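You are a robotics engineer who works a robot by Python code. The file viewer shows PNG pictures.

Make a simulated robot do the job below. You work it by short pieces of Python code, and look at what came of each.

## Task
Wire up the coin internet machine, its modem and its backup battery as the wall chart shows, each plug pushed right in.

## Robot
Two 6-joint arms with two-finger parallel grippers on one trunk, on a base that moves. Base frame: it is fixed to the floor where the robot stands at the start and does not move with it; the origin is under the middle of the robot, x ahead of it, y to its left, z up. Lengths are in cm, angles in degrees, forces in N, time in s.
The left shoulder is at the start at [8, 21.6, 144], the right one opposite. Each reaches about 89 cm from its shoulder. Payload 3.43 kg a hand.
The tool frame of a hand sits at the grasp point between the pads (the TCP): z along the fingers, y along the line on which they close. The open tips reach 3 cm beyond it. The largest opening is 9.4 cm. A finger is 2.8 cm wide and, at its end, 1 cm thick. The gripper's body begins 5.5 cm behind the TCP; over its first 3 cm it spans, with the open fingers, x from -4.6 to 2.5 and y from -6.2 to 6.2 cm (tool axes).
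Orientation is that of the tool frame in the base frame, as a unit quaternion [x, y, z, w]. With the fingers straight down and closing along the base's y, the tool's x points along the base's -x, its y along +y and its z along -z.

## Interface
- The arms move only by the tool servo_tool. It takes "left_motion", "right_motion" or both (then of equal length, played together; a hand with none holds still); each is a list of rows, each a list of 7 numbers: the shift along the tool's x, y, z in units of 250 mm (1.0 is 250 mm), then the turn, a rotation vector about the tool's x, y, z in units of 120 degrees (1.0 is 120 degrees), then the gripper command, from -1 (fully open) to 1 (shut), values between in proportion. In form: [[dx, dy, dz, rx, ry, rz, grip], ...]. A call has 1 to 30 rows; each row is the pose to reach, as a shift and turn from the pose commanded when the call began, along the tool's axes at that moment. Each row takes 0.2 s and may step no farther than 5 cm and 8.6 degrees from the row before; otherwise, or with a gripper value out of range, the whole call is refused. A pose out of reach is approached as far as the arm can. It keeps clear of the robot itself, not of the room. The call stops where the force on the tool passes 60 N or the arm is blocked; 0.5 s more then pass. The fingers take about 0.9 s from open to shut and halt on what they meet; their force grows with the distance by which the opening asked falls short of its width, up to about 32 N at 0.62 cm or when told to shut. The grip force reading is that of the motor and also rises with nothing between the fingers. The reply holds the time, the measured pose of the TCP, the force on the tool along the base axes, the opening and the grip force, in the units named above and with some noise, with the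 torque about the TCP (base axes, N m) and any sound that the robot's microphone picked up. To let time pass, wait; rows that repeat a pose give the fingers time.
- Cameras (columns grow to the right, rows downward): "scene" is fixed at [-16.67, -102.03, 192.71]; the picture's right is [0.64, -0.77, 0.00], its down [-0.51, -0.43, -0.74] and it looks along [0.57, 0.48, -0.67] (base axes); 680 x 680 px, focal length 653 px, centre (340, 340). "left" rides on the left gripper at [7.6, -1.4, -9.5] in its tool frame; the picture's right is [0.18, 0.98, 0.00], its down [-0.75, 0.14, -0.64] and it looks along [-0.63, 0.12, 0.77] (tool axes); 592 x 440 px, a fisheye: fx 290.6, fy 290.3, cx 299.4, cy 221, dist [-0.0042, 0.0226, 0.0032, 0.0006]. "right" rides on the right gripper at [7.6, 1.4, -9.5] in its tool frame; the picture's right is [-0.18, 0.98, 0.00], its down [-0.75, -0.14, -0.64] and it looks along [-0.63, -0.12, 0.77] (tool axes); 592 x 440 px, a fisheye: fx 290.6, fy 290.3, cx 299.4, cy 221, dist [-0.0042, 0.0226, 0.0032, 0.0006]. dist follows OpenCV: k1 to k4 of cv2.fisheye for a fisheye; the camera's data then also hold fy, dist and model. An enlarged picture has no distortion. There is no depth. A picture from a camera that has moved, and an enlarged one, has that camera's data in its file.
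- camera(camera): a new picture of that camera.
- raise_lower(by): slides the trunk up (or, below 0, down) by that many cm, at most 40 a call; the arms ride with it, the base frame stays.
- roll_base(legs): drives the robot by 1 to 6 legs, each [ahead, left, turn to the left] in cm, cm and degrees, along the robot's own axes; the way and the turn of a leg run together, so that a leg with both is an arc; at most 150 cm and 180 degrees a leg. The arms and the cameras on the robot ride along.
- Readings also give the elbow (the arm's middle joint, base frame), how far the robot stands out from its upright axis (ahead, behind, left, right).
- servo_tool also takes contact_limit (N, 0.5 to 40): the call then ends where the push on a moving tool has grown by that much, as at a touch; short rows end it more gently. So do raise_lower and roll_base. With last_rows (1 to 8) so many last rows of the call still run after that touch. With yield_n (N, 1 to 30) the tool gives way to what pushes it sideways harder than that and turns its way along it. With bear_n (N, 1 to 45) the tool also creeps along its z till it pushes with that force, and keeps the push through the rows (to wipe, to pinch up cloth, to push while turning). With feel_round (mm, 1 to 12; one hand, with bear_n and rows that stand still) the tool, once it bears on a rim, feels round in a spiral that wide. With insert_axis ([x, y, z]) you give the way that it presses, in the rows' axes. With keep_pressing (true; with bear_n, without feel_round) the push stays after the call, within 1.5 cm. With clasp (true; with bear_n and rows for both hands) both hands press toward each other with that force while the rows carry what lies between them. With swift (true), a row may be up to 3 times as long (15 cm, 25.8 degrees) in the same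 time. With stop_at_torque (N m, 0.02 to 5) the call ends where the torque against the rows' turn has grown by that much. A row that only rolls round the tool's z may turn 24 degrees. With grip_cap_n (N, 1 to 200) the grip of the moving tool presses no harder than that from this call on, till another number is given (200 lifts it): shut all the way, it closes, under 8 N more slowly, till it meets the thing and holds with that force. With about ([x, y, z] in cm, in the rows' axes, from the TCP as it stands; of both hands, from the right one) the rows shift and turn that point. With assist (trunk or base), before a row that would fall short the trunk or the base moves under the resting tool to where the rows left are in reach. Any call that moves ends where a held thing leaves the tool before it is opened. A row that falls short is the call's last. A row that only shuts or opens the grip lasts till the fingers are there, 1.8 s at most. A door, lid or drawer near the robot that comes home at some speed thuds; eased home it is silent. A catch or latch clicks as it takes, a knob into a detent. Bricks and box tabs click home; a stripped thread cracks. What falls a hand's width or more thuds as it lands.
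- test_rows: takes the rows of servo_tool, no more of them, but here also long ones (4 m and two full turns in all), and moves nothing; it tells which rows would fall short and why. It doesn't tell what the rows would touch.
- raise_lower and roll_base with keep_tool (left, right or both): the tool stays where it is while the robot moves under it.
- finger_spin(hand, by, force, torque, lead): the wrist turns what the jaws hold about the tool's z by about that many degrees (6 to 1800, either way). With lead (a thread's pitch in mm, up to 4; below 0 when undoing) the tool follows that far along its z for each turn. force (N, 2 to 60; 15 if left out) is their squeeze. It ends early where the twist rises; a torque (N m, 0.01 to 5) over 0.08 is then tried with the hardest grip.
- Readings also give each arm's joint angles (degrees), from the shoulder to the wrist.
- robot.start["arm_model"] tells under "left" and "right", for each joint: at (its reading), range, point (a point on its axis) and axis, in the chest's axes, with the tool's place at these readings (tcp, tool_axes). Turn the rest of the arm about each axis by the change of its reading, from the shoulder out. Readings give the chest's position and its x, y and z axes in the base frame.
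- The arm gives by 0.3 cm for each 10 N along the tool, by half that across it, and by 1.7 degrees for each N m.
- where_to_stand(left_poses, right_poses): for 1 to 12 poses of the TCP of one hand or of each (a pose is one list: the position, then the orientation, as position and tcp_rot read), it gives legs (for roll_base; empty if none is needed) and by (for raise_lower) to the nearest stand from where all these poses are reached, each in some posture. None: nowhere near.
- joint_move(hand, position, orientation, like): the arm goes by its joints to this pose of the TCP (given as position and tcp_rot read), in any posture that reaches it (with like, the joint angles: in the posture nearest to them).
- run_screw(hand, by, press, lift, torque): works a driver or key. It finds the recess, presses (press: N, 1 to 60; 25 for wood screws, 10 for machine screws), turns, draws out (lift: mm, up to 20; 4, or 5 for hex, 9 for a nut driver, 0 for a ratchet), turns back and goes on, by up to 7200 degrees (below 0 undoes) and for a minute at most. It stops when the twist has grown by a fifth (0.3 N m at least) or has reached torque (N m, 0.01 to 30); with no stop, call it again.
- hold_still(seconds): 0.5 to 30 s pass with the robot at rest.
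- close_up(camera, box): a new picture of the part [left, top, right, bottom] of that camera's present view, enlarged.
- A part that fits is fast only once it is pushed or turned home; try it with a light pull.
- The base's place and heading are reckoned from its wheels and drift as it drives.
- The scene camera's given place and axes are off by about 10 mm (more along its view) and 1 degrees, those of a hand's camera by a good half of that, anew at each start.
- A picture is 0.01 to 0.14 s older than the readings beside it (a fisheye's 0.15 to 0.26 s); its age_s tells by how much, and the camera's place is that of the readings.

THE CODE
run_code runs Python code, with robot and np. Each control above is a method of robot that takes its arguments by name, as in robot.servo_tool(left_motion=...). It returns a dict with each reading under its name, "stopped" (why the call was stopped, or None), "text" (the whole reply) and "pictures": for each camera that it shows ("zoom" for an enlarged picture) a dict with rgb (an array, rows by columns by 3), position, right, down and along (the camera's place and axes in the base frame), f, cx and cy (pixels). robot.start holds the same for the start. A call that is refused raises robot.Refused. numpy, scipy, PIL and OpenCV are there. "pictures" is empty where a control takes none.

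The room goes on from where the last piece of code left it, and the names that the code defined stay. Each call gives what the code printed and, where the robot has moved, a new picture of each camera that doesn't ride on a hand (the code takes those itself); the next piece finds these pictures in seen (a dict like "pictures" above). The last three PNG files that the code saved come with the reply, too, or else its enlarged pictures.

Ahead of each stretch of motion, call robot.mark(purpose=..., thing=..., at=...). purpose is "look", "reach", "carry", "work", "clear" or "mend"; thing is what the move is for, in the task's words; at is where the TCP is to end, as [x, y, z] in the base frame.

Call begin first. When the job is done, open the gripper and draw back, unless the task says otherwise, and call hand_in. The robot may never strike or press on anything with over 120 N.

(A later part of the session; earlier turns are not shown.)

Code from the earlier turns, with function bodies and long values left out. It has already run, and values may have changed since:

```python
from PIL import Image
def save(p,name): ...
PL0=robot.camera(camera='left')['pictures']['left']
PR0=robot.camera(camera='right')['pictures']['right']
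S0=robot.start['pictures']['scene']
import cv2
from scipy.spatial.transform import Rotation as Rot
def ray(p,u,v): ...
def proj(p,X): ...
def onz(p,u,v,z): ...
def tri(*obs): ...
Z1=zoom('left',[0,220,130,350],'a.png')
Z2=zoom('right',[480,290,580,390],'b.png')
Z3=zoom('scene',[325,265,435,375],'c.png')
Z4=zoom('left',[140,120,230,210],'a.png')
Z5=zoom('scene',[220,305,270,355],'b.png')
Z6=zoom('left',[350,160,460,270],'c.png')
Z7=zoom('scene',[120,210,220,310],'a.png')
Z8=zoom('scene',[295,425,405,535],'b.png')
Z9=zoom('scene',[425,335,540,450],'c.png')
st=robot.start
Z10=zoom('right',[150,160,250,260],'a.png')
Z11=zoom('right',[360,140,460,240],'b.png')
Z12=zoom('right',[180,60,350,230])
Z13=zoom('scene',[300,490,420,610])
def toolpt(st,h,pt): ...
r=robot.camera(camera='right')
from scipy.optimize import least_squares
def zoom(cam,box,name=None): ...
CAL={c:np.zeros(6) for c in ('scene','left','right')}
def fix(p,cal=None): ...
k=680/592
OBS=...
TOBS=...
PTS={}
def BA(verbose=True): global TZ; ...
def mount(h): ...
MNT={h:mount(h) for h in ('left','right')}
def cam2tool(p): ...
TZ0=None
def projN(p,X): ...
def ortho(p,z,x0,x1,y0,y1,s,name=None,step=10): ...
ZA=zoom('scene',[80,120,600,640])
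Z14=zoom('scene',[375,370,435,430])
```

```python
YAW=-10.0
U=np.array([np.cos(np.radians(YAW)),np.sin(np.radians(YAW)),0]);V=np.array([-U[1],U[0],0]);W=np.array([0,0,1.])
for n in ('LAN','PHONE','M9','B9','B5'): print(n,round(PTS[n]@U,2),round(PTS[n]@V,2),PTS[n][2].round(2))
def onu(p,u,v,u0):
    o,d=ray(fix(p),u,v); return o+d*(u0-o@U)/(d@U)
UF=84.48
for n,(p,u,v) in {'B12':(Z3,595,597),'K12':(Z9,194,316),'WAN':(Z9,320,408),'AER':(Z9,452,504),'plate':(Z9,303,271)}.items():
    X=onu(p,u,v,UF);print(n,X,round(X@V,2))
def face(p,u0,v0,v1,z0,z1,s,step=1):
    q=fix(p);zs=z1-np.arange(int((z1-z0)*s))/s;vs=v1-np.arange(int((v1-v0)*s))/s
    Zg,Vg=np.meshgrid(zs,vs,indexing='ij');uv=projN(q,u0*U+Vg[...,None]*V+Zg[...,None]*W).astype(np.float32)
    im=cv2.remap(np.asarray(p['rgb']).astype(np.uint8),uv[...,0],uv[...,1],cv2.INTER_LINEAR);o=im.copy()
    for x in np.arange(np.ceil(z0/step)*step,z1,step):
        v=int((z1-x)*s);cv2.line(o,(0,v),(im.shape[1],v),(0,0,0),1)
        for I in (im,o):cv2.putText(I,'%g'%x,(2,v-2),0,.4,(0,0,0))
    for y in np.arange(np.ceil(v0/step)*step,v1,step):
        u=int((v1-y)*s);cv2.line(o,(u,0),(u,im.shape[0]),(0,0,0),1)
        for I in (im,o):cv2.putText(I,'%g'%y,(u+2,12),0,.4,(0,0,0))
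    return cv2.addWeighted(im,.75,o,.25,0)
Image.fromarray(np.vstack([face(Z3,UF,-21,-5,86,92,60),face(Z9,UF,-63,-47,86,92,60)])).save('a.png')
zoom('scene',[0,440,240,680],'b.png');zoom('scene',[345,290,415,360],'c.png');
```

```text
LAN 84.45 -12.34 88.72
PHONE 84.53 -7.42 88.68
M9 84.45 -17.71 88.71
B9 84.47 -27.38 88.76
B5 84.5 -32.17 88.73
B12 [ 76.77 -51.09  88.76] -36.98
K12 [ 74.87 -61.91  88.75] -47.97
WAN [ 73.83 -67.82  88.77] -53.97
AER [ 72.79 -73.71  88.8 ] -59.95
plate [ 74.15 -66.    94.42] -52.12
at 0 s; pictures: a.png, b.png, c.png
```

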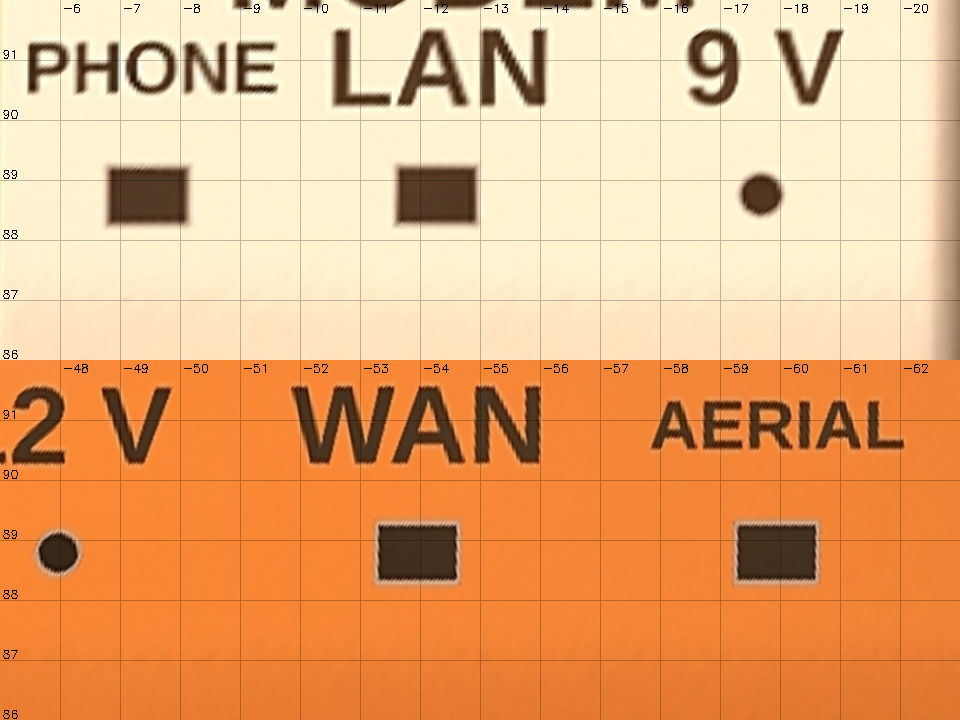

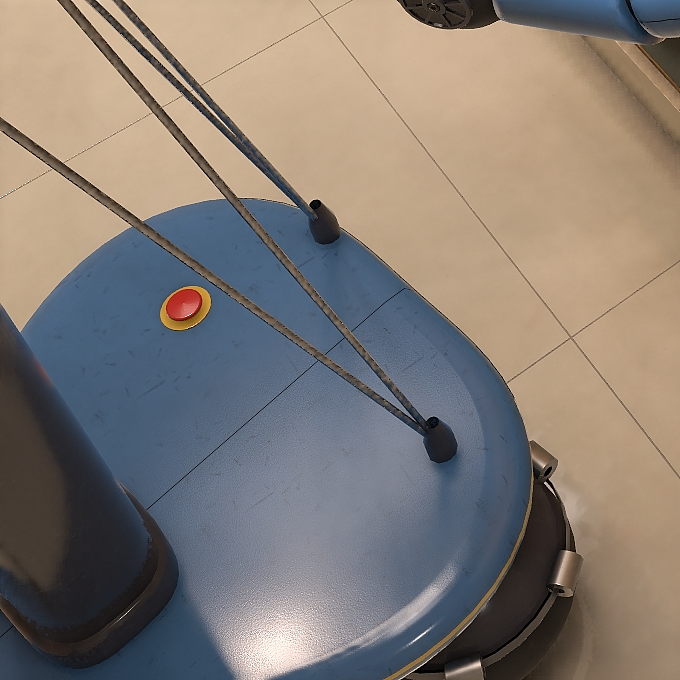

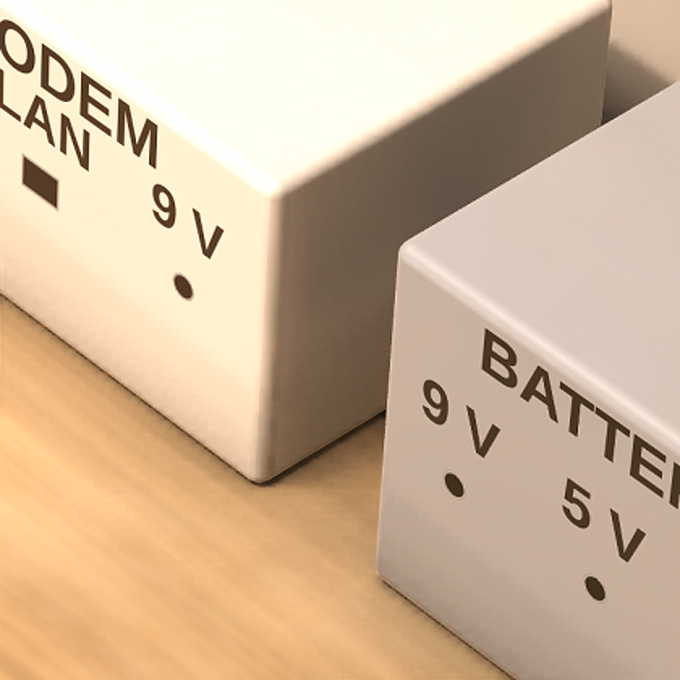

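```python
AM=st['arm_model']
def fk(h,q,pts=False):
    m=AM[h];R=np.eye(3);t=np.zeros(3);P=[]
    for i in range(7):
        a=np.array(m['axis'][i],float);p=np.array(m['point'][i]);P.append(R@p+t)
        if not a.any(): continue
        Ri=Rot.from_rotvec(a/np.linalg.norm(a)*np.radians(q[i]-m['at'][i])).as_matrix()
        t=t+R@(p-Ri@p);R=R@Ri
    out=(R@np.array(m['tcp'])+t,R@np.array(m['tool_axes']).T)
    return out+(np.array(P),) if pts else out
IDX=[0,1,3,4,5,6]
def ik(h,P,R,chest,q0=None):
    cp,cR=chest;Pc=cR.T@(P-cp);Rc=cR.T@R;rg=np.array(AM[h]['range'])[IDX]
    q0=np.array(AM[h]['at'] if q0 is None else q0,float)
    def f(x):
        q=np.zeros(7);q[IDX]=x;p,r=fk(h,q);return np.r_[p-Pc,20*Rot.from_matrix(r@Rc.T).as_rotvec()]
    s=least_squares(f,np.clip(q0[IDX],rg[:,0]+.1,rg[:,1]-.1),bounds=(rg[:,0],rg[:,1]));q=np.zeros(7);q[IDX]=s.x
    return q,np.linalg.norm(s.fun)
def Rz(a): return Rot.from_euler('z',a,degrees=True).as_matrix()
def ori(yaw,th):
    t=np.radians(th);return Rz(yaw)@np.array([[-np.cos(t),0,-np.sin(t)],[0,1,0],[np.sin(t),0,-np.cos(t)]]).T
def T(u,v,z): return u*U+v*V+z*W
def uvz(X): return np.array([X@U,X@V,X[2]])
def tipose(X,yaw,th):
    R=ori(yaw,th);return np.array(X,float)-3*R[:,2],R
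ZB=zoom('scene',[0,440,240,680])
print('base front',[uvz(onz(fix(ZB),u,v,z)) for u,v,z in ((405,288,25),(405,288,18),(575,570,12),(555,460,8))])
print('cabinet foot',uvz(onz(fix(S0),410,670,0)),uvz(onz(fix(S0),265,515,0)))
print('shelf at wall',uvz(onu(S0,660,190,101.5)),'chart corner',uvz(onu(S0,377,236,101.5)))
zs=onu(S0,660,190,101.5)[2]; print('shelf front',uvz(onz(fix(S0),585,240,zs)),uvz(onz(fix(S0),141,20,zs)))
print('machine top',uvz(onu(S0,460,295,UF)))
poses={'blueB':([67,-54.5,84.7],-62,28),'blueA':([70.6,-52.5,84.7],-62,24),'WAN':(T(83,-54,88.8),-10,28),'LAN':(T(83,-12.3,88.8),-10,24),
'w1':([64,-9.5,84.6],-90,20),'w2':([59.7,-9.5,84.6],-90,20),'M9':(T(83,-17.7,88.8),-10,20),'B9':(T(83,-27.4,88.8),-10,20),'B12':(T(83,-37,88.8),-10,20),'K12':(T(83,-48,88.8),-10,27),
'r1':([66,18,84.6],45,20),'r2':([63,21,84.6],45,27),'holdL':(T(91,-9,94.3),-60,40),'holdR':(T(91,-17,94.3),40,40)}
for bu,bv,hd,dz in ((13,-10,-10,-10),(13,-16,-10,-10),(13,-22,-10,-10)):
    ch=(T(bu,bv,144+dz),Rz(hd));print(bu,bv,hd,dz)
    for n,a in poses.items():
        s=''
        for h in ('left','right'):
            q,e=ik(h,*tipose(*a),ch);s+=' %-5s %-44s'%(h,str(q[IDX].round(0)) if e<.05 else 'short %.1f'%e)
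        print('  %-6s'%n,s)
```

```text
base front [array([23.02,  5.49, 25.  ]), array([23.93, 10.07, 18.  ]), array([ 22.45, -23.63,  12.  ]), array([ 27.35, -11.  ,   8.  ])]
cabinet foot [ 63.59 -63.25   0.  ] [62.25  3.87  0.  ]
shelf at wall [101.5  -67.66 139.42] chart corner [101.5   -3.75  98.45]
shelf front [ 80.03 -67.95 139.42] [ 80.01  64.22 139.42]
machine top [ 84.48 -44.59 112.71]
13 -10 -10 -10
  blueB   left  short 2.6                                    right [  2.  20.  84. -21. -85.  48.]             
  blueA   left  short 3.9                                    right [  0.  27.  74. -19. -86.  50.]             
  WAN     left  short 14.8                                   right [ 24.  35.  67.  11. -76. -24.]             
  LAN     left  [-24.  39.  61. -10. -78.  25.]              right [-20.  36.  67.  -8. -80.  20.]             
  w1      left  [  -3.   12.   98.   20. -104.  -71.]        right [ -44.   43.   48.  -17. -102.  122.]       
  w2      left  [  -4.    6.  106.   20. -106.  -69.]        right [ -47.   35.   63.  -17. -109.  123.]       
  M9      left  [-28.  48.  45. -10. -76.  29.]              right [-14.  35.  69.  -5. -85.  14.]             
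  B9      left  short 1.6                                    right [ -4.  33.  74.  -1. -86.   4.]             
  B12     left  short 6.1                                    right [  6.  33.  73.   2. -86.  -6.]             
  K12     left  short 11.2                                   right [ 18.  32.  73.   8. -79. -17.]             
  r1      left  [ 17.   5. 107. -12. -96.  35.]              right short 1.8                                   
  r2      left  [ 20.  -2. 113. -15. -88.  33.]              right short 0.5                                   
  holdL   left  [ -9.  47.  50.  27. -68. -45.]              right short 3.1                                   
  holdR   left  short 5.3                                    right [ -3.  45.  53.  30. -71. -50.]             
13 -16 -10 -10
  blueB   left  [-39.  53.  27.   8. -52. -16.]              right [ -5.  20.  83. -23. -88.  55.]             
  blueA   left  short 1.1                                    right [ -6.  28.  73. -20. -88.  57.]             
  WAN     left  short 11.1                                   right [ 18.  31.  74.   8. -78. -18.]             
  LAN     left  [-19.  35.  69.  -8. -81.  19.]              right [-26.  40.  59. -10. -78.  26.]             
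  w1      left  [   6.   12.   97.   21. -107.  -79.]        right short 0.5                                   
  w2      left  [   5.    6.  106.   21. -109.  -78.]        right [ -51.   45.   43.  -15. -101.  129.]       
  M9      left  [-23.  42.  58.  -8. -81.  23.]              right [-20.  39.  63.  -7. -83.  20.]             
  B9      left  [-31.  55.  32. -11. -70.  34.]              right [-11.  34.  71.  -4. -86.  10.]             
  B12     left  short 3.2                                    right [ -1.  32.  74.  -0. -87.   1.]             
  K12     left  short 7.7                                    right [ 12.  29.  77.   5. -80. -11.]             
  r1      left  [ 25.   9. 102. -10. -93.  28.]              right short 5.7                                   
  r2      left  [ 29.   2. 109. -12. -86.  24.]              right short 4.6                                   
  holdL   left  [ -3.  45.  53.  30. -71. -50.]              right short 5.2                                   
  holdR   left  short 3.1                                    right [ -8.  47.  50.  27. -68. -45.]             
13 -22 -10 -10
  blueB   left  [-35.  40.  51.   9. -64. -19.]              right [-12.  22.  81. -25. -90.  61.]             
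  blueA   left  [-31.  48.  38.   9. -63. -23.]              right [-13.  30.  70. -22. -89.  63.]             
  WAN     left  short 7.6                                    right [ 12.  29.  78.   6. -79. -11.]             
  LAN     left  [-13.  32.  74.  -5. -82.  12.]              right [-31.  47.  46. -13. -73.  32.]             
  w1      left  [  13.   14.   95.   21. -109.  -86.]        right short 3.4                                   
  w2      left  [  14.    7.  104.   21. -111.  -86.]        right short 1.4                                   
  M9      left  [-18.  37.  66.  -6. -84.  17.]              right [-26.  44.  53.  -9. -79.  26.]             
  B9      left  [-27.  45.  51.  -9. -78.  27.]              right [-17.  37.  67.  -6. -84.  16.]             
  B12     left  short 0.6                                    right [ -7.  33.  73.  -2. -86.   7.]             
  K12     left  short 4.5                                    right [  5.  28.  80.   2. -81.  -5.]             
  r1      left  [ 32.  13.  96.  -8. -91.  21.]              right short 9.8                                   
  r2      left  [ 37.   7. 103.  -8. -84.  17.]              right short 8.9                                   
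  holdL   left  [  3.  45.  53.  32. -74. -55.]              right short 7.7                                   
  holdR   left  short 1.2                                    right [-14.  50.  44.  25. -62. -41.]
at 0 s; pictures: 026_zoom.png
```

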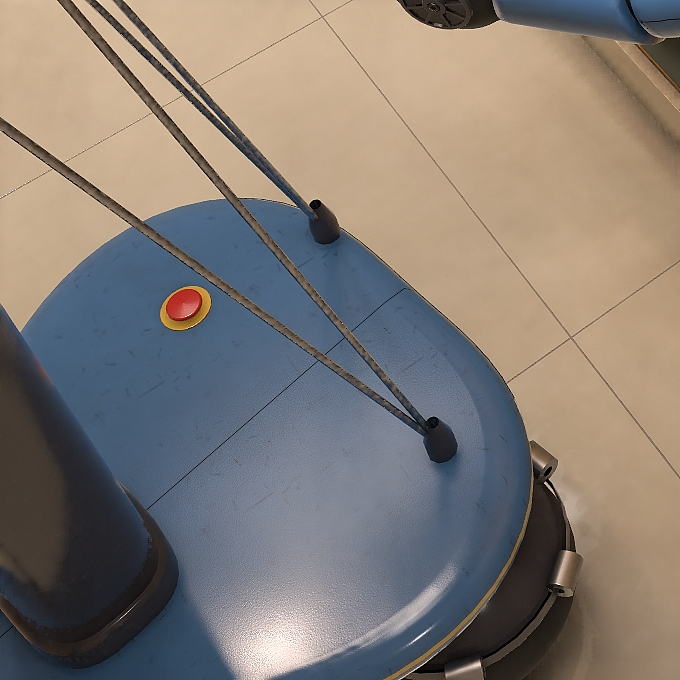

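```python
print('room corner',uvz(onz(fix(PR0),107,182,0)),'carton',uvz(onz(fix(PR0),150,148,30)))
for bu,bv,hd,dz in ((20,-25,-10,0),(20,-26,-10,-6),(20,-27,-10,-10)):
    ch=(T(bu,bv,144+dz),Rz(hd));print(bu,bv,hd,dz)
    for n,a in poses.items():
        s=''
        for h in ('left','right'):
            q,e=ik(h,*tipose(*a),ch);s+=' %-5s %-44s'%(h,str(q[IDX].round(0)) if e<.05 else 'short %.1f'%e)
        print('  %-6s'%n,s)
def PQ(P,R): return [float(x) for x in np.r_[P,Rot.from_matrix(R).as_quat()]]
print(robot.where_to_stand(left_poses=[PQ(*tipose(*poses[n])) for n in ('w1','w2','M9','B9','B12','r1','r2','holdL')],right_poses=[PQ(*tipose(*poses[n])) for n in ('blueA','blueB','WAN','LAN','K12','holdR')])['text'])
```

```text
room corner [ 100.17 -158.95   -0.  ] carton [  70.64 -108.5    30.  ]
20 -25 -10 0
  blueB   left  [-36.  27.  56.   9. -56. -19.]              right [-18.  12.  78. -27. -81.  72.]             
  blueA   left  [-32.  32.  48.   9. -58. -23.]              right [-18.  19.  68. -23. -80.  73.]             
  WAN     left  short 5.8                                    right [ 10.  14.  82.   5. -68. -10.]             
  LAN     left  [-11.  17.  79.  -5. -73.  12.]              right [-37.  40.  42. -16. -63.  42.]             
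  w1      left  [ 20.   3.  91.  20. -97. -98.]              right short 5.6                                   
  w2      left  [ 22.  -4.  98.  20. -99. -99.]              right short 3.8                                   
  M9      left  [-17.  22.  73.  -6. -76.  17.]              right [-32.  35.  52. -11. -70.  34.]             
  B9      left  [-27.  29.  61.  -9. -73.  28.]              right [-22.  25.  68.  -8. -75.  23.]             
  B12     left  [-36.  42.  39. -13. -65.  39.]              right [-11.  20.  76.  -4. -76.  12.]             
  K12     left  short 2.7                                    right [  2.  14.  82.   1. -70.  -2.]             
  r1      left  [ 42.   6.  88.  -5. -74.  14.]              right short 13.5                                  
  r2      left  [ 47.   0.  92.  -4. -66.   8.]              right short 13.2                                  
  holdL   left  [  6.  31.  61.  35. -71. -62.]              right short 7.9                                   
  holdR   left  [-25.  45.  36. -40. -74.  84.]              right [-19.  37.  51.  24. -55. -40.]             
20 -26 -10 -6
  blueB   left  [-35.  24.  71.   8. -68. -18.]              right [-19.  12.  88. -26. -91.  69.]             
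  blueA   left  [-32.  29.  65.   9. -71. -22.]              right [-19.  19.  79. -23. -90.  69.]             
  WAN     left  short 3.0                                    right [  8.  15.  92.   4. -79.  -8.]             
  LAN     left  [-10.  18.  89.  -4. -83.   9.]              right [-38.  39.  54. -15. -74.  39.]             
  w1      left  [  22.    4.  101.   21. -108.  -96.]        right short 4.1                                   
  w2      left  [  23.   -2.  108.   21. -109.  -97.]        right short 2.3                                   
  M9      left  [-16.  22.  83.  -5. -86.  15.]              right [-32.  35.  63. -11. -81.  33.]             
  B9      left  [-26.  28.  74.  -9. -84.  26.]              right [-23.  26.  77.  -8. -85.  23.]             
  B12     left  [-35.  38.  57. -11. -79.  35.]              right [-13.  21.  85.  -4. -87.  12.]             
  K12     left  [-45.  57.  18. -22. -57.  54.]              right [  1.  15.  92.   0. -80.  -1.]             
  r1      left  [ 43.   7.  97.  -4. -85.  12.]              right short 11.7                                  
  r2      left  [ 48.   2. 101.  -3. -76.   7.]              right short 11.3                                  
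  holdL   left  [  7.  31.  71.  33. -80. -57.]              right short 6.6                                   
  holdR   left  [-24.  41.  54. -38. -84.  75.]              right [-20.  37.  62.  21. -64. -34.]             
20 -27 -10 -10
  blueB   left  [-34.  23.  80.   8. -76. -18.]              right [-20.  13.  94. -27. -97.  67.]             
  blueA   left  [-31.  28.  73.   9. -79. -21.]              right [-20.  20.  85. -23. -97.  68.]             
  WAN     left  short 1.2                                    right [  7.  16.  97.   3. -86.  -6.]             
  LAN     left  [ -9.  19.  94.  -3. -90.   8.]              right [-39.  40.  59. -15. -81.  39.]             
  w1      left  [  23.    6.  106.   22. -115.  -95.]        right short 3.5                                   
  w2      left  short 0.5                                    right short 1.7                                   
  M9      left  [-15.  23.  89.  -5. -93.  14.]              right [-33.  36.  67. -11. -87.  32.]             
  B9      left  [-25.  29.  80.  -8. -91.  24.]              right [-24.  28.  81.  -8. -91.  23.]             
  B12     left  [-34.  37.  66. -11. -86.  33.]              right [-14.  23.  89.  -5. -93.  13.]             
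  K12     left  [-44.  49.  42. -19. -72.  47.]              right [ -1.  16.  97.  -0. -87.   1.]             
  r1      left  [ 44.   9. 101.  -4. -91.  11.]              right short 11.0                                  
  r2      left  [ 49.   4. 106.  -3. -83.   5.]              right short 10.6                                  
  holdL   left  [  9.  33.  76.  33. -86. -54.]              right short 6.1                                   
  holdR   left  [-23.  40.  62. -38. -90.  69.]              right [-21.  38.  67.  20. -70. -30.]             
legs: None
by: None
at 0 s; pictures: scene
```

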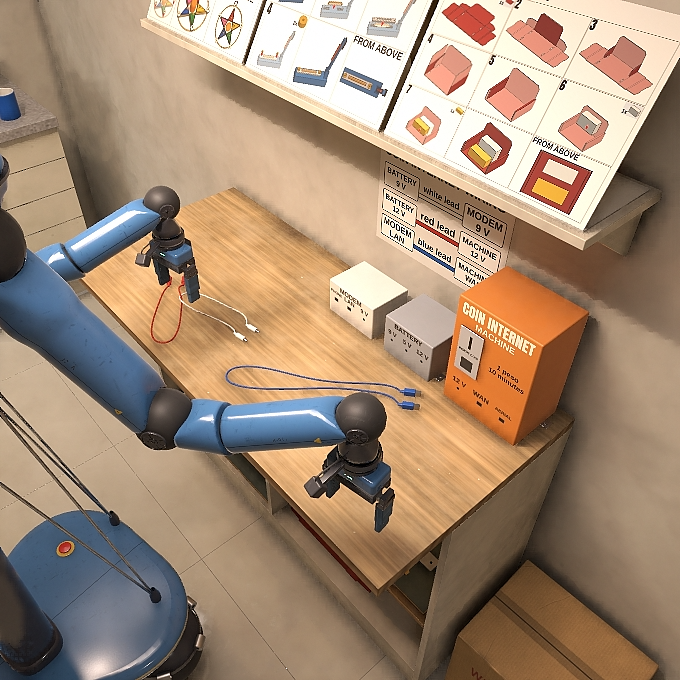

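```python
def wts(L,R):
    kw={}
    if L: kw['left_poses']=[PQ(*tipose(*poses[n])) for n in L]
    if R: kw['right_poses']=[PQ(*tipose(*poses[n])) for n in R]
    print(L,R,robot.where_to_stand(**kw)['text'].replace('\n',' '))
for n in ('w1','w2','M9','B9','B12','K12','r1','r2','holdL'): wts([n],[])
for n in ('blueA','blueB','WAN','LAN','holdR'): wts([],[n])
wts(['holdL'],['LAN','WAN','blueA','blueB'])
wts(['holdL','w1','w2','M9','B9'],['LAN','WAN','blueA','blueB'])
wts(['holdL','r1','r2','M9','B12'],['LAN','WAN','blueA','blueB'])
```

```text
['w1'] [] legs: [[15.0, 0.0, 0.0]] by: -10.0
['w2'] [] legs: [[7.5, -7.5, 0.0]] by: -10.0
['M9'] [] legs: [[22.5, -22.5, 0.0]] by: -10.0
['B9'] [] legs: [[22.5, -30.0, 0.0]] by: -10.0
['B12'] [] legs: [[22.5, -37.5, 0.0]] by: -10.0
['K12'] [] legs: [[22.5, -37.5, 0.0]] by: -30.0
['r1'] [] legs: [[7.5, 0.0, 0.0]] by: -10.0
['r2'] [] legs: [] by: -20.0
['holdL'] [] legs: [[22.5, -15.0, 0.0]] by: -20.0
[] ['blueA'] legs: [[15.0, -7.5, 0.0]] by: -10.0
[] ['blueB'] legs: [[15.0, 0.0, 0.0]] by: -10.0
[] ['WAN'] legs: [[15.0, -15.0, 0.0]] by: -10.0
[] ['LAN'] legs: [[15.0, 0.0, 0.0]] by: -10.0
[] ['holdR'] legs: [[22.5, 0.0, 0.0]] by: -10.0
['holdL'] ['LAN', 'WAN', 'blueA', 'blueB'] legs: [[22.5, -15.0, 0.0]] by: -20.0
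['holdL', 'w1', 'w2', 'M9', 'B9'] ['LAN', 'WAN', 'blueA', 'blueB'] legs: [[22.5, -15.0, 0.0]] by: -10.0
['holdL', 'r1', 'r2', 'M9', 'B12'] ['LAN', 'WAN', 'blueA', 'blueB'] legs: None by: None
at 0 s; pictures: scene
```

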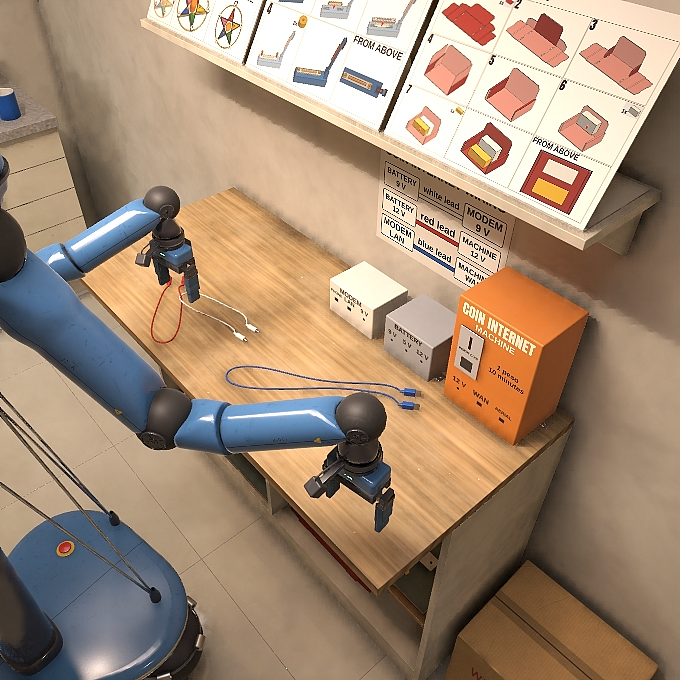

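```python
robot.mark(purpose='reach',thing='blue lead plug',at=[float(x) for x in T(54,-94,100)])
r=robot.roll_base(legs=[[18.5,-29.0,-10]]); print(r['text']); LAST=r
def cam(c,name=None):
    p=robot.camera(camera=c)['pictures'][c];p['cam']=c
    if name: save(p,name)
    return p
PL1=cam('left','a.png');PR1=cam('right','b.png')
```

```text
t: 2.9
left_position: [69.29, -37.8, 99.96]
left_tcp_rot: [0.085, 0.996, 0.0, -0.001]
left_ft_force: [0.3, 0.3, 0.4]
left_wrist_torque: [-0.02, -0.02, 0.03]
left_finger_gap: 9.4
left_grasp_force: 0.0
left_joint angles: [-23.2, 24.0, 0.0, 87.1, 0.0, -111.2, 23.2]
left_elbow: [43.38, -20.68, 112.43]
right_position: [37.67, -102.13, 99.92]
right_tcp_rot: [0.085, 0.996, 0.0, -0.001]
right_ft_force: [0.5, -0.3, -0.1]
right_wrist_torque: [-0.02, 0.01, -0.01]
right_finger_gap: 9.37
right_grasp_force: 0.2
right_joint angles: [61.0, 27.7, 0.0, 81.2, 0.0, -108.9, -61.0]
right_elbow: [27.36, -72.67, 113.78]
trunk travel left (down, up): [-77.2, 6.8]
robot x, y, heading: [16.7, -30.9, -9.5]
stands out: [58.2, 38.5, 35.8, 72.8]
chest position: [16.52, -31.02, 144.01]
chest axes: [[0.9856, -0.1688, -0.0006], [0.1688, 0.9856, 0.0009], [0.0004, -0.001, 1.0]]
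at 3 s; pictures: scene, a.png, b.png
```

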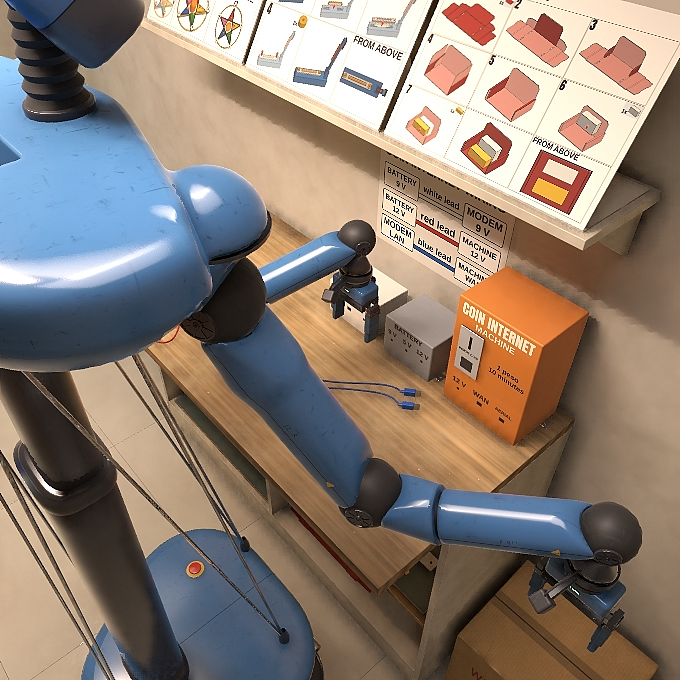

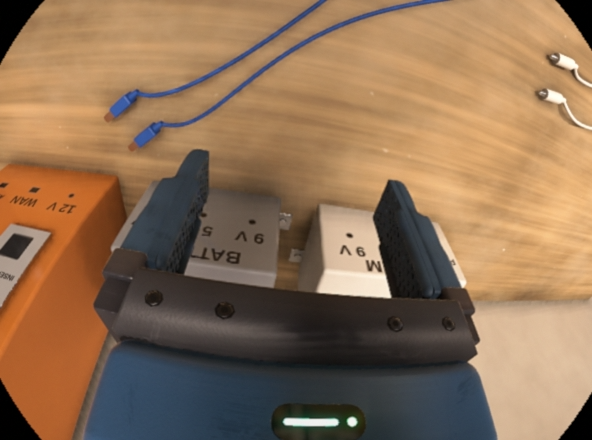

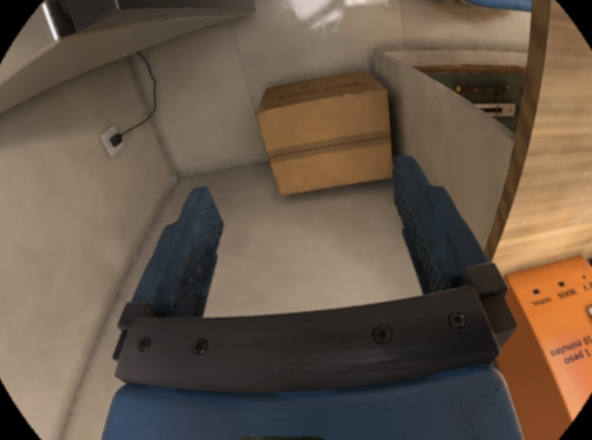

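```python
Y1=zoom('left',[190,130,380,320],'a.png')
Y2=zoom('left',[92,75,177,160],'b.png')
Y3=zoom('left',[0,150,110,260]);Y4=zoom('right',[500,240,590,330])
Image.fromarray(np.hstack([Y3['rgb'],Y4['rgb']])).save('c.png');print(Y3['rgb'].shape)
```

```text
(592, 592, 3)
at 3 s; pictures: a.png, b.png, c.png
```

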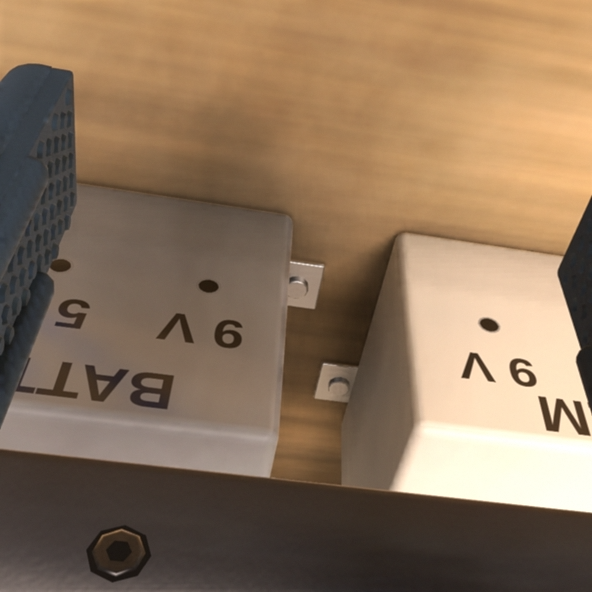

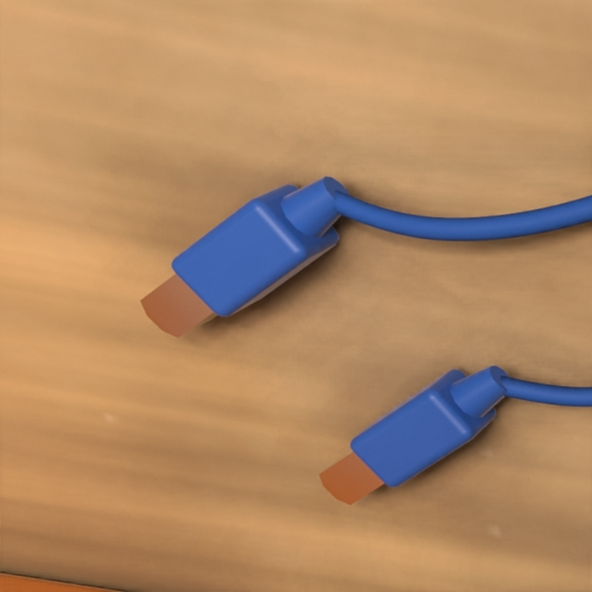

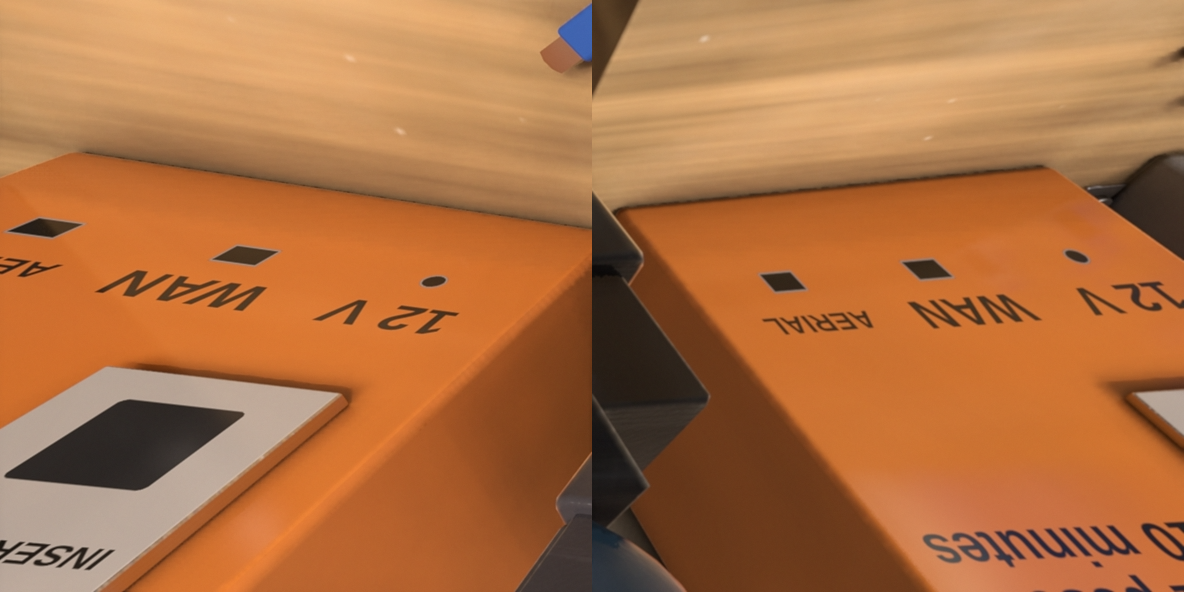

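```python
for z in (Z1,Z4,Z6,PL0,Z2,Z10,Z11,Z12,PR0): z['old']=True
CAL['D']=np.zeros(6)
def drift(cal):
    e=cal['D'];R=Rot.from_rotvec(np.radians(e[:3])).as_matrix();c=np.array([16,-31,0.]);return R,c-R@c+e[3:]
def fix(p,cal=None):
    cal=cal or CAL;e=cal[p['cam']]
    M=np.array([p['right'],p['down'],p['along']]).T
    q=dict(p); pos=np.array(p['position'])+M@e[3:]
    M2=M@Rot.from_rotvec(np.radians(e[:3])).as_matrix()
    if p['cam']=='scene' or p.get('old'):
        R,t=drift(cal);pos=R@pos+t;M2=R@M2
    q['position']=pos;q['right'],q['down'],q['along']=M2.T
    return q
SOCK=('LAN','PHONE','M9','B9','B5','B12','K12','WAN','AER')
def BA(verbose=True):
    global TZ,FIN
    names=list(OBS)
    x0=np.concatenate([CAL['scene'],CAL['left'],CAL['right'],[TZ,1.35,3.0,4.7],CAL['D']]+[PTS[n] if n in PTS else tri(*[(fix(p),u,v) for p,u,v in OBS[n]])[0] for n in names])
    def res(x,show=False):
        cal={'scene':x[:6],'left':x[6:12],'right':x[12:18],'D':x[22:28]}; tz,a,L,g=x[18:22]
        r=list(x[:3]/0.7)+list(x[3:6]/np.array([.7,.7,1.5]))+list(x[6:9]/.5)+list(x[9:12]/.45)+list(x[12:15]/.5)+list(x[15:18]/.45)+list(x[22:28]/[.03,.03,1,1.5,1.5,.05])
        r+=[(a-1.35)/.1,(L-3)/.1,(g-4.7)/.05]
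        if TZ0: r.append((tz-TZ0)/0.05)
        C={}
        def e(p,X,u,v,s0):
            if id(p) not in C: C[id(p)]=fix(p,cal)
            o,d=ray(C[id(p)],u,v);w=X-o;dist=np.linalg.norm(w);w=w-d*(w@d)
            return w/np.hypot(s0,dist*(0.0003 if p['cam']=='scene' else 0.0012)),np.linalg.norm(w)
        for i,n in enumerate(names):
            X=x[28+3*i:31+3*i];es=[]
            for p,u,v in OBS[n]:
                w,m=e(p,X,u,v,0.03 if p['cam']=='scene' else 0.07); r+=list(w);es.append(round(float(m),2))
            if n.startswith('T_'): r.append((X[2]-tz)/0.04)
            if show and (verbose is True or n in verbose): print(n,uvz(X),es)
        for h,p,(sx,sy),u,v in TOBS:
            X=toolpt(st,h,[sx*a,sy*g,L]) if p['cam']=='scene' else cam2tool(p)[0]+cam2tool(p)[1]@[sx*a,sy*g,L]
            R,t=drift(cal);X=R@X+t
            w,m=e(p,X,u,v,0.1 if p['cam']=='scene' else 0.03); r+=list(w)
        return np.array(r)
    s=least_squares(res,x0,loss='soft_l1',f_scale=2);x=s.x
    CAL.update({'scene':x[:6],'left':x[6:12],'right':x[12:18],'D':x[22:28]});TZ=x[18];FIN=x[19:22]
    for i,n in enumerate(names): PTS[n]=x[28+3*i:31+3*i]
    if verbose: res(x,True); print({c:v.round(2) for c,v in CAL.items()},x[18:22].round(2))
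OBS['M9'].append((Y1,489,324.5));OBS['B9'].append((Y1,208.5,286));OBS['B5'].append((Y1,61,265.5))
OBS['K12']=[(Z9,194,316),(Y3,433.5,281.5),(Y4,1076-592,257)]
OBS['WAN']=[(Z9,320,408),(Y3,245,256),(Y4,927-592,269.5)]
OBS['AER']=[(Z9,452,504),(Y3,44,228),(Y4,783-592,282)]
OBS['T_s5']=[(Z9,190,497),(Y3,401,131),(Y4,928-592,138)]
OBS['T_s6']=[(Z9,153,541),(Y3,350,58),(Y4,952-592,101)]
OBS['plate']=[(Z9,172,178),(Y3,343,394),(Y4,1136-592,392)]
BA()
print('dir',np.degrees(np.arctan2(*(PTS['LAN']-PTS['AER'])[:2])))
```

```text
LAN [ 84.87 -12.51  88.86] [0.07, 0.09, 0.01]
PHONE [84.8  -7.79 88.99] [0.05, 0.01]
M9 [ 84.91 -17.85  88.79] [0.04, 0.02, 0.05]
B9 [ 84.94 -27.52  88.81] [0.02, 0.0, 0.02]
B5 [ 84.96 -32.3   88.77] [0.01, 0.0, 0.01]
mTR [ 85.21 -20.68  93.46] [0.11, 0.03]
mTL [84.98 -5.22 93.77] [0.03, 0.01]
bTL [ 85.35 -24.9   94.43] [0.04, 0.01]
T_corner [ 42.51 -68.25  83.98] [0.04, 0.02]
cornerlow [ 42.54 -68.27  81.1 ] [0.02, 0.01]
T_s1 [ 46.72 -57.36  83.98] [0.02, 0.01]
T_s2 [58.53 -0.11 84.  ] [0.04, 0.02]
T_s3 [62.39 -1.69 84.  ] [0.04, 0.02]
T_s4 [ 77.26 -15.56  83.98] [0.04, 0.02]
wtip [61.42 -1.73 84.66] [0.03, 0.01]
K12 [ 84.84 -48.12  88.92] [0.03, 0.03, 0.09]
WAN [ 84.83 -54.1   88.94] [0.02, 0.04, 0.05]
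AER [ 84.83 -60.07  88.96] [0.01, 0.02, 0.01]
T_s5 [ 81.81 -51.4   83.98] [0.02, 0.04, 0.04]
T_s6 [ 79.2  -51.93  83.99] [0.04, 0.05, 0.08]
plate [ 84.74 -46.44  94.68] [0.16, 0.1, 3.71]
{'scene': array([-0.29,  0.53,  0.53,  1.03,  1.31, -0.24]), 'left': array([-0.15,  0.14,  0.23,  0.06, -0.28, -0.65]), 'right': array([-0.05,  0.19, -0.36, -0.2 , -0.67, -0.16]), 'D': array([-0.  ,  0.01,  0.03,  0.56, -0.38, -0.02])} [83.99  1.35  2.99  4.72]
dir 10.058738220847705
at 3 s; pictures: none, as the robot has not moved
```

```python
OBS['plate']=[(Z9,172,178),(Y3,343,394)];OBS['plate2']=[(Z9,301,269),(Y4,1136-592,392)]
BA(['plate','plate2']+list(SOCK))
f2=fix(Y2);f14=fix(Z14)
print('B nose top near front',tri((f2,140,302),(f14,498,418)),'far front',tri((f2,180,337),(f14,502,386)),'near rear',tri((f2,173,274),(f14,441,411)))
print('A nose top near front',tri((f2,319,476),(f14,515,264)),'far front',tri((f2,352,505),(f14,519,235)),'near rear',tri((f2,352,454),(f14,459,259)))
def axes(yaw): 
    R=Rz(yaw);return R[:,0],R[:,1],R[:,2]
def drawbox(im,q,O,R,lo,hi,col):
    C=np.array([[x,y,z] for x in (lo[0],hi[0]) for y in (lo[1],hi[1]) for z in (lo[2],hi[2])]);uv=projN(q,O+C@R.T)
    for i in range(8):
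        for j in range(i):
            if bin(i^j).count('1')==1: cv2.line(im,tuple((uv[i]*16).astype(int)),tuple((uv[j]*16).astype(int)),col,1,cv2.LINE_AA,4)
def drawblue(p,plugs,w=1.35,h=1.65,L=2.6,nw=.85,nh=1.2,nl=1.35):
    im=np.ascontiguousarray(p['rgb']).astype(np.uint8).copy();q=fix(p)
    for O,R in plugs:
        drawbox(im,q,O,R,(-L,-w/2,-h/2),(0,w/2,h/2),(255,255,0));drawbox(im,q,O,R,(0,-nw/2,-nh/2),(nl,nw/2,nh/2),(0,255,0))
    return im
for nm,pts in (('B',[(171,264),(222,318),(306,254),(254,198)]),('A',[(349,444),(393,488),(476,432),(433,388)])):
    P=np.array([onz(f2,u,v,TZ+1.6) for u,v in pts]);d=(P[0]+P[1]-P[2]-P[3])/2
    print(nm,(P[0]+P[1])/2,np.degrees(np.arctan2(d[1],d[0])),np.linalg.norm(d),np.linalg.norm(P[0]-P[1]))
ortho(Y2,TZ+1.6,63,76,-60,-47,55,'a.png',1);
```

```text
LAN [ 84.91 -12.44  88.79] [0.05, 0.04, 0.01]
PHONE [84.91 -7.64 88.85] [0.02, 0.01]
M9 [ 84.94 -17.8   88.75] [0.03, 0.01, 0.04]
B9 [ 84.96 -27.48  88.79] [0.01, 0.0, 0.01]
B5 [ 84.98 -32.27  88.76] [0.02, 0.0, 0.01]
K12 [ 84.91 -48.12  88.87] [0.02, 0.02, 0.06]
WAN [ 84.91 -54.11  88.88] [0.02, 0.03, 0.02]
AER [ 84.91 -60.09  88.9 ] [0.02, 0.03, 0.05]
plate [ 84.59 -46.34  94.86] [0.0, 0.01]
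plate2 [ 84.47 -52.4   95.  ] [0.03, 0.11]
{'scene': array([-0.49,  0.77,  0.46,  0.49,  0.77, -0.74]), 'left': array([-0.23,  0.23,  0.19,  0.04, -0.3 , -0.66]), 'right': array([ 0.06,  0.06, -0.27, -0.17, -0.65, -0.16]), 'D': array([-0.01,  0.  ,  0.01,  0.43, -0.24,  0.  ])} [83.91  1.36  2.99  4.73]
B nose top near front (array([ 68.34, -56.99,  85.21]), [0.01, 0.01]) far front (array([ 69.05, -56.58,  85.19]), [0.04, 0.04]) near rear (array([ 67.79, -56.05,  85.24]), [0.01, 0.01])
A nose top near front (array([ 71.9 , -54.99,  85.22]), [0.01, 0.01]) far front (array([ 72.61, -54.6 ,  85.18]), [0.03, 0.03]) near rear (array([ 71.36, -54.06,  85.22]), [0.03, 0.03])
B [ 68.03 -55.55  85.51] -60.9198845724141 2.4350908036944423 1.1019606610667902
A [ 71.53 -53.59  85.51] -60.70146088438492 2.5206288368573198 1.1124134317387058
at 3 s; pictures: a.png
```

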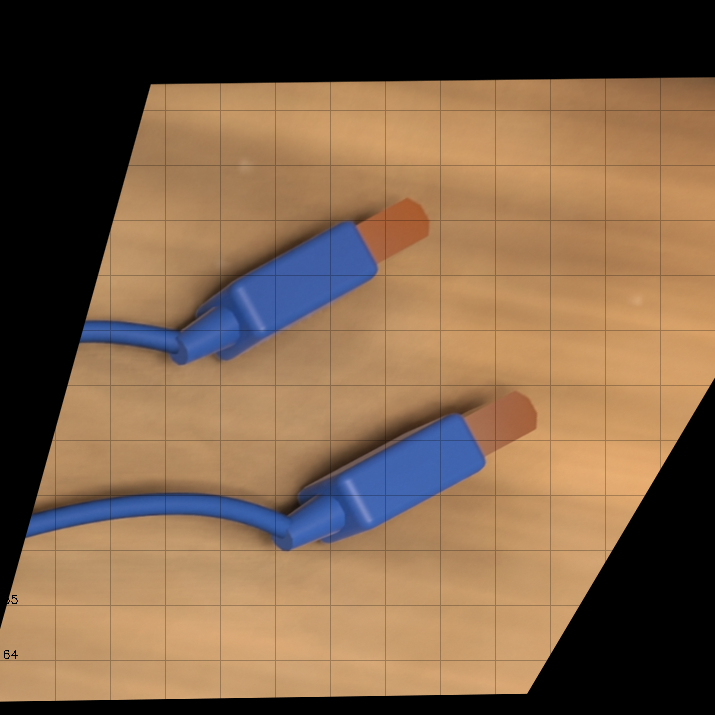

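```python
OB=np.array([68.07,-55.68,TZ+.75]);OA=np.array([71.60,-53.70,TZ+.75]);RB=Rz(-61)
kw=dict(w=1.15,h=1.5,L=2.6,nw=.8,nh=1.17,nl=1.4)
Image.fromarray(drawblue(Y2,[(OB,RB),(OA,RB)],**kw)).save('a.png')
Image.fromarray(drawblue(Z14,[(OB,RB),(OA,RB)],**kw)).save('b.png')
Y5=zoom('left',[515,35,591,111],'c.png')
```

```text
at 3 s; pictures: a.png, b.png, c.png
```

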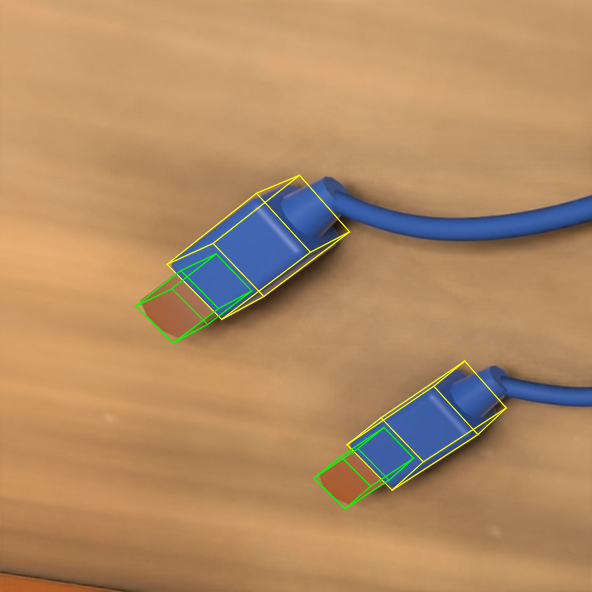

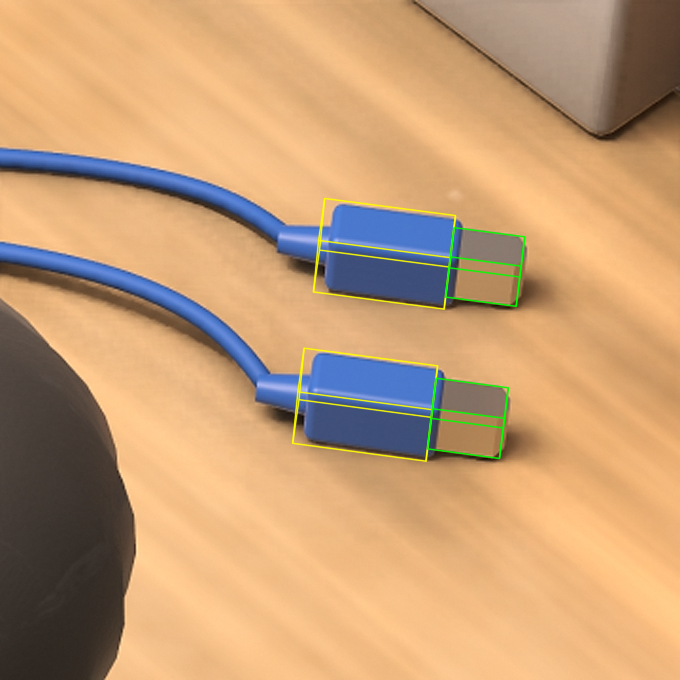

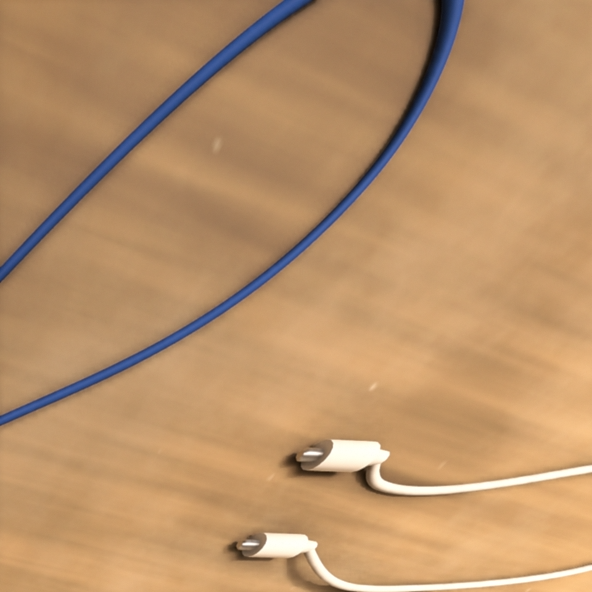

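```python
from scipy.spatial.transform import Slerp
from scipy.special import comb
def meas(h,n=5):
    L=[cam2tool(cam(h)) for i in range(n)]
    return np.mean([l[0] for l in L],0),Rot.from_matrix(np.array([l[1] for l in L])).mean().as_matrix(),np.std([l[0] for l in L],0)
for h in ('left','right'): print(meas(h),LAST[h+'_position'])
f5=fix(Z5);fy5=fix(Y5)
for nm,a,b,c,d in (('w2',(296,458),(372,489),(385,456),(192,381)),('w1',(236,546),(535,374),(313,545),(356,268))):
    t=tri((fy5,*a),(f5,*b));e=tri((fy5,*c),(f5,*d));dd=t[0]-e[0];print(nm,t,e,np.degrees(np.arctan2(dd[1],dd[0])),np.linalg.norm(dd))
print(onz(f5,335,467,TZ+.65),onz(f5,498,352,TZ+.65))
def g_of(gap): return float(np.clip(1-gap/4.7,-1,1))
def bez(C,s):
    C=np.array(C,float);n=len(C)-1;s=np.atleast_1d(s)
    return sum(comb(n,i)*((1-s)**(n-i)*s**i)[:,None]*C[i] for i in range(n+1))
def sm(t): t=np.clip(t,0,1);return t*t*(3-2*t)
def path(C,R0,R1,g0,g1,n,rr=(0,1),gr=(0,1)):
    ss=np.linspace(0,1,400);B=bez(C,ss);d=np.r_[0,np.cumsum(np.linalg.norm(np.diff(B,axis=0),axis=1))]+ss*1e-6
    t=np.arange(1,n+1)/n;P=bez(C,np.interp(sm(t)*d[-1],d,ss))
    Rs=Slerp([0,1],Rot.from_matrix(np.array([R0,R1])))(sm((t-rr[0])/(rr[1]-rr[0]))).as_matrix()
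    G=g0+(g1-g0)*np.clip((t-gr[0])/(gr[1]-gr[0]),0,1)
    return list(zip(P,Rs,G))
CMD={h:[*meas(h)[:2],-1.] for h in ('left','right')}
def rows(h,pth):
    P0,R0,_=CMD[h]
    return [[float(x) for x in np.r_[R0.T@(P-P0)/25,np.degrees(Rot.from_matrix(R0.T@R).as_rotvec())/120,g]] for P,R,g in pth]
def chest(): return np.array(LAST['chest position']),np.array(LAST['chest axes']).T
def check(**p):
    for h,pth in p.items():
        q=LAST[h+'_joint angles'];Q=[];E=[]
        for P,R,g in pth: q,e=ik(h,P,R,chest(),q);Q.append(q[IDX]);E.append(e)
        rw=np.array([[0]*7]+rows(h,pth));dr=np.diff(rw,axis=0)
        print(h,'qmin',np.min(Q,0).round(0),'qmax',np.max(Q,0).round(0),'err',round(max(E),2),'step',round(np.linalg.norm(dr[:,:3],axis=1).max()*25,1),round(np.linalg.norm(dr[:,3:6],axis=1).max()*120,1))
    print(robot.test_rows(**{h+'_motion':rows(h,x) for h,x in p.items()})['text'])
def go(left=None,right=None,full=False,**kw):
    global LAST
    p={h:x for h,x in (('left',left),('right',right)) if x is not None}
    r=robot.servo_tool(**{h+'_motion':rows(h,x) for h,x in p.items()},**kw);LAST=r
    skip=('left_','right_','trunk','robot x','stands','chest')
    print('\n'.join(l for l in r['text'].split('\n') if full or not l.startswith(skip)),'| stopped:',r['stopped'])
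    for h,x in p.items():
        Pm=np.array(r[h+'_position']);Rm=Rot.from_quat(r[h+'_tcp_rot']).as_matrix()
        print(h,'uvz',uvz(Pm),'dev',uvz(Pm-x[-1][0]),np.degrees(Rot.from_matrix(Rm@x[-1][1].T).as_rotvec()),'F',uvz(np.array(r[h+'_ft_force'])),'T',uvz(np.array(r[h+'_wrist_torque'])),'gap',r[h+'_finger_gap'],'grip',r[h+'_grasp_force'])
        CMD[h]=[Pm,Rm,x[-1][2]] if (r['stopped'] or 'bear_n' in kw or 'yield_n' in kw) else list(x[-1])
    return r
```

```text
(array([ 69.32, -37.63, 100.01]), array([[-0.99,  0.17,  0.  ],
       [ 0.17,  0.99,  0.  ],
       [-0.  ,  0.  , -1.  ]]), array([0., 0., 0.])) [69.29, -37.8, 99.96]
(array([  37.7 , -102.04,  100.03]), array([[-0.99,  0.17, -0.  ],
       [ 0.17,  0.99,  0.  ],
       [ 0.  ,  0.  , -1.  ]]), array([0., 0., 0.])) [37.67, -102.13, 99.92]
w2 (array([ 60.21, -12.22,  84.53]), [0.0, 0.0]) (array([60.06, -7.79, 84.75]), [0.02, 0.02]) -88.06070322881604 4.43799504280931
w1 (array([ 64.26, -12.35,  84.53]), [0.02, 0.02]) (array([64.12, -7.93, 84.75]), [0.02, 0.02]) -88.18580809097004 4.427685625696567
[ 60.18 -11.32  84.56] [ 64.26 -11.4   84.56]
at 3 s; pictures: none, as the robot has not moved
```

```python
OB=np.array([68.13,-55.78,TZ+.75]);OA=np.array([71.66,-53.80,TZ+.75])
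def cpose(C,yaw,th):
    # TCP pose that puts the midpoint of the two lowest finger corners at C
    R=ori(yaw,th);return np.array(C,float)-R@[1.35,0,3.0],R
GAP=2.3
def rollpose(O,yaw,th,back,s,z,gap=GAP):
    a,b,_=axes(yaw);piv=np.r_[O[:2],TZ]-0.575*b
    return cpose(piv-back*a+(s+gap/2)*b+z*W,yaw,th)
PR_,RR_=rollpose(OB,-60.5,26,1.8,.5,3.8)
W1=np.array([64.24,-11.4,84.57]);W2=np.array([60.18,-11.3,84.57])
PL_,RL_=cpose(np.r_[W1[:2],TZ+6.5]-2.7*axes(-88)[0],-88,20)
P0,R0,_=CMD['right'];pr=path([P0,T(58,-65,100),PR_+[-3,0,6],PR_],R0,RR_,-1,g_of(GAP),19,gr=(.2,.8))
P0,R0,_=CMD['left'];pl=path([P0,T(68,-5,100),PL_+[0,0,3],PL_],R0,RL_,-1,g_of(3.0),15,gr=(.2,.8));pl+=[pl[-1]]*4
check(left=pl,right=pr);print(uvz(PR_),uvz(PL_))
```

```text
left qmin [ -23.    3.   88.    0. -111.  -96.] qmax [  24.   24.  111.   21. -109.   22.] err 0.0 step 3.1 8.0
right qmin [ -20.   -4.   83.  -25. -112.  -60.] qmax [ 61.  27. 121.   2. -88.  70.] err 0.0 step 4.7 4.5
every row is in reach
[ 76.4  -40.95  91.  ] [64.73  2.33 93.69]
at 3 s; pictures: scene
```

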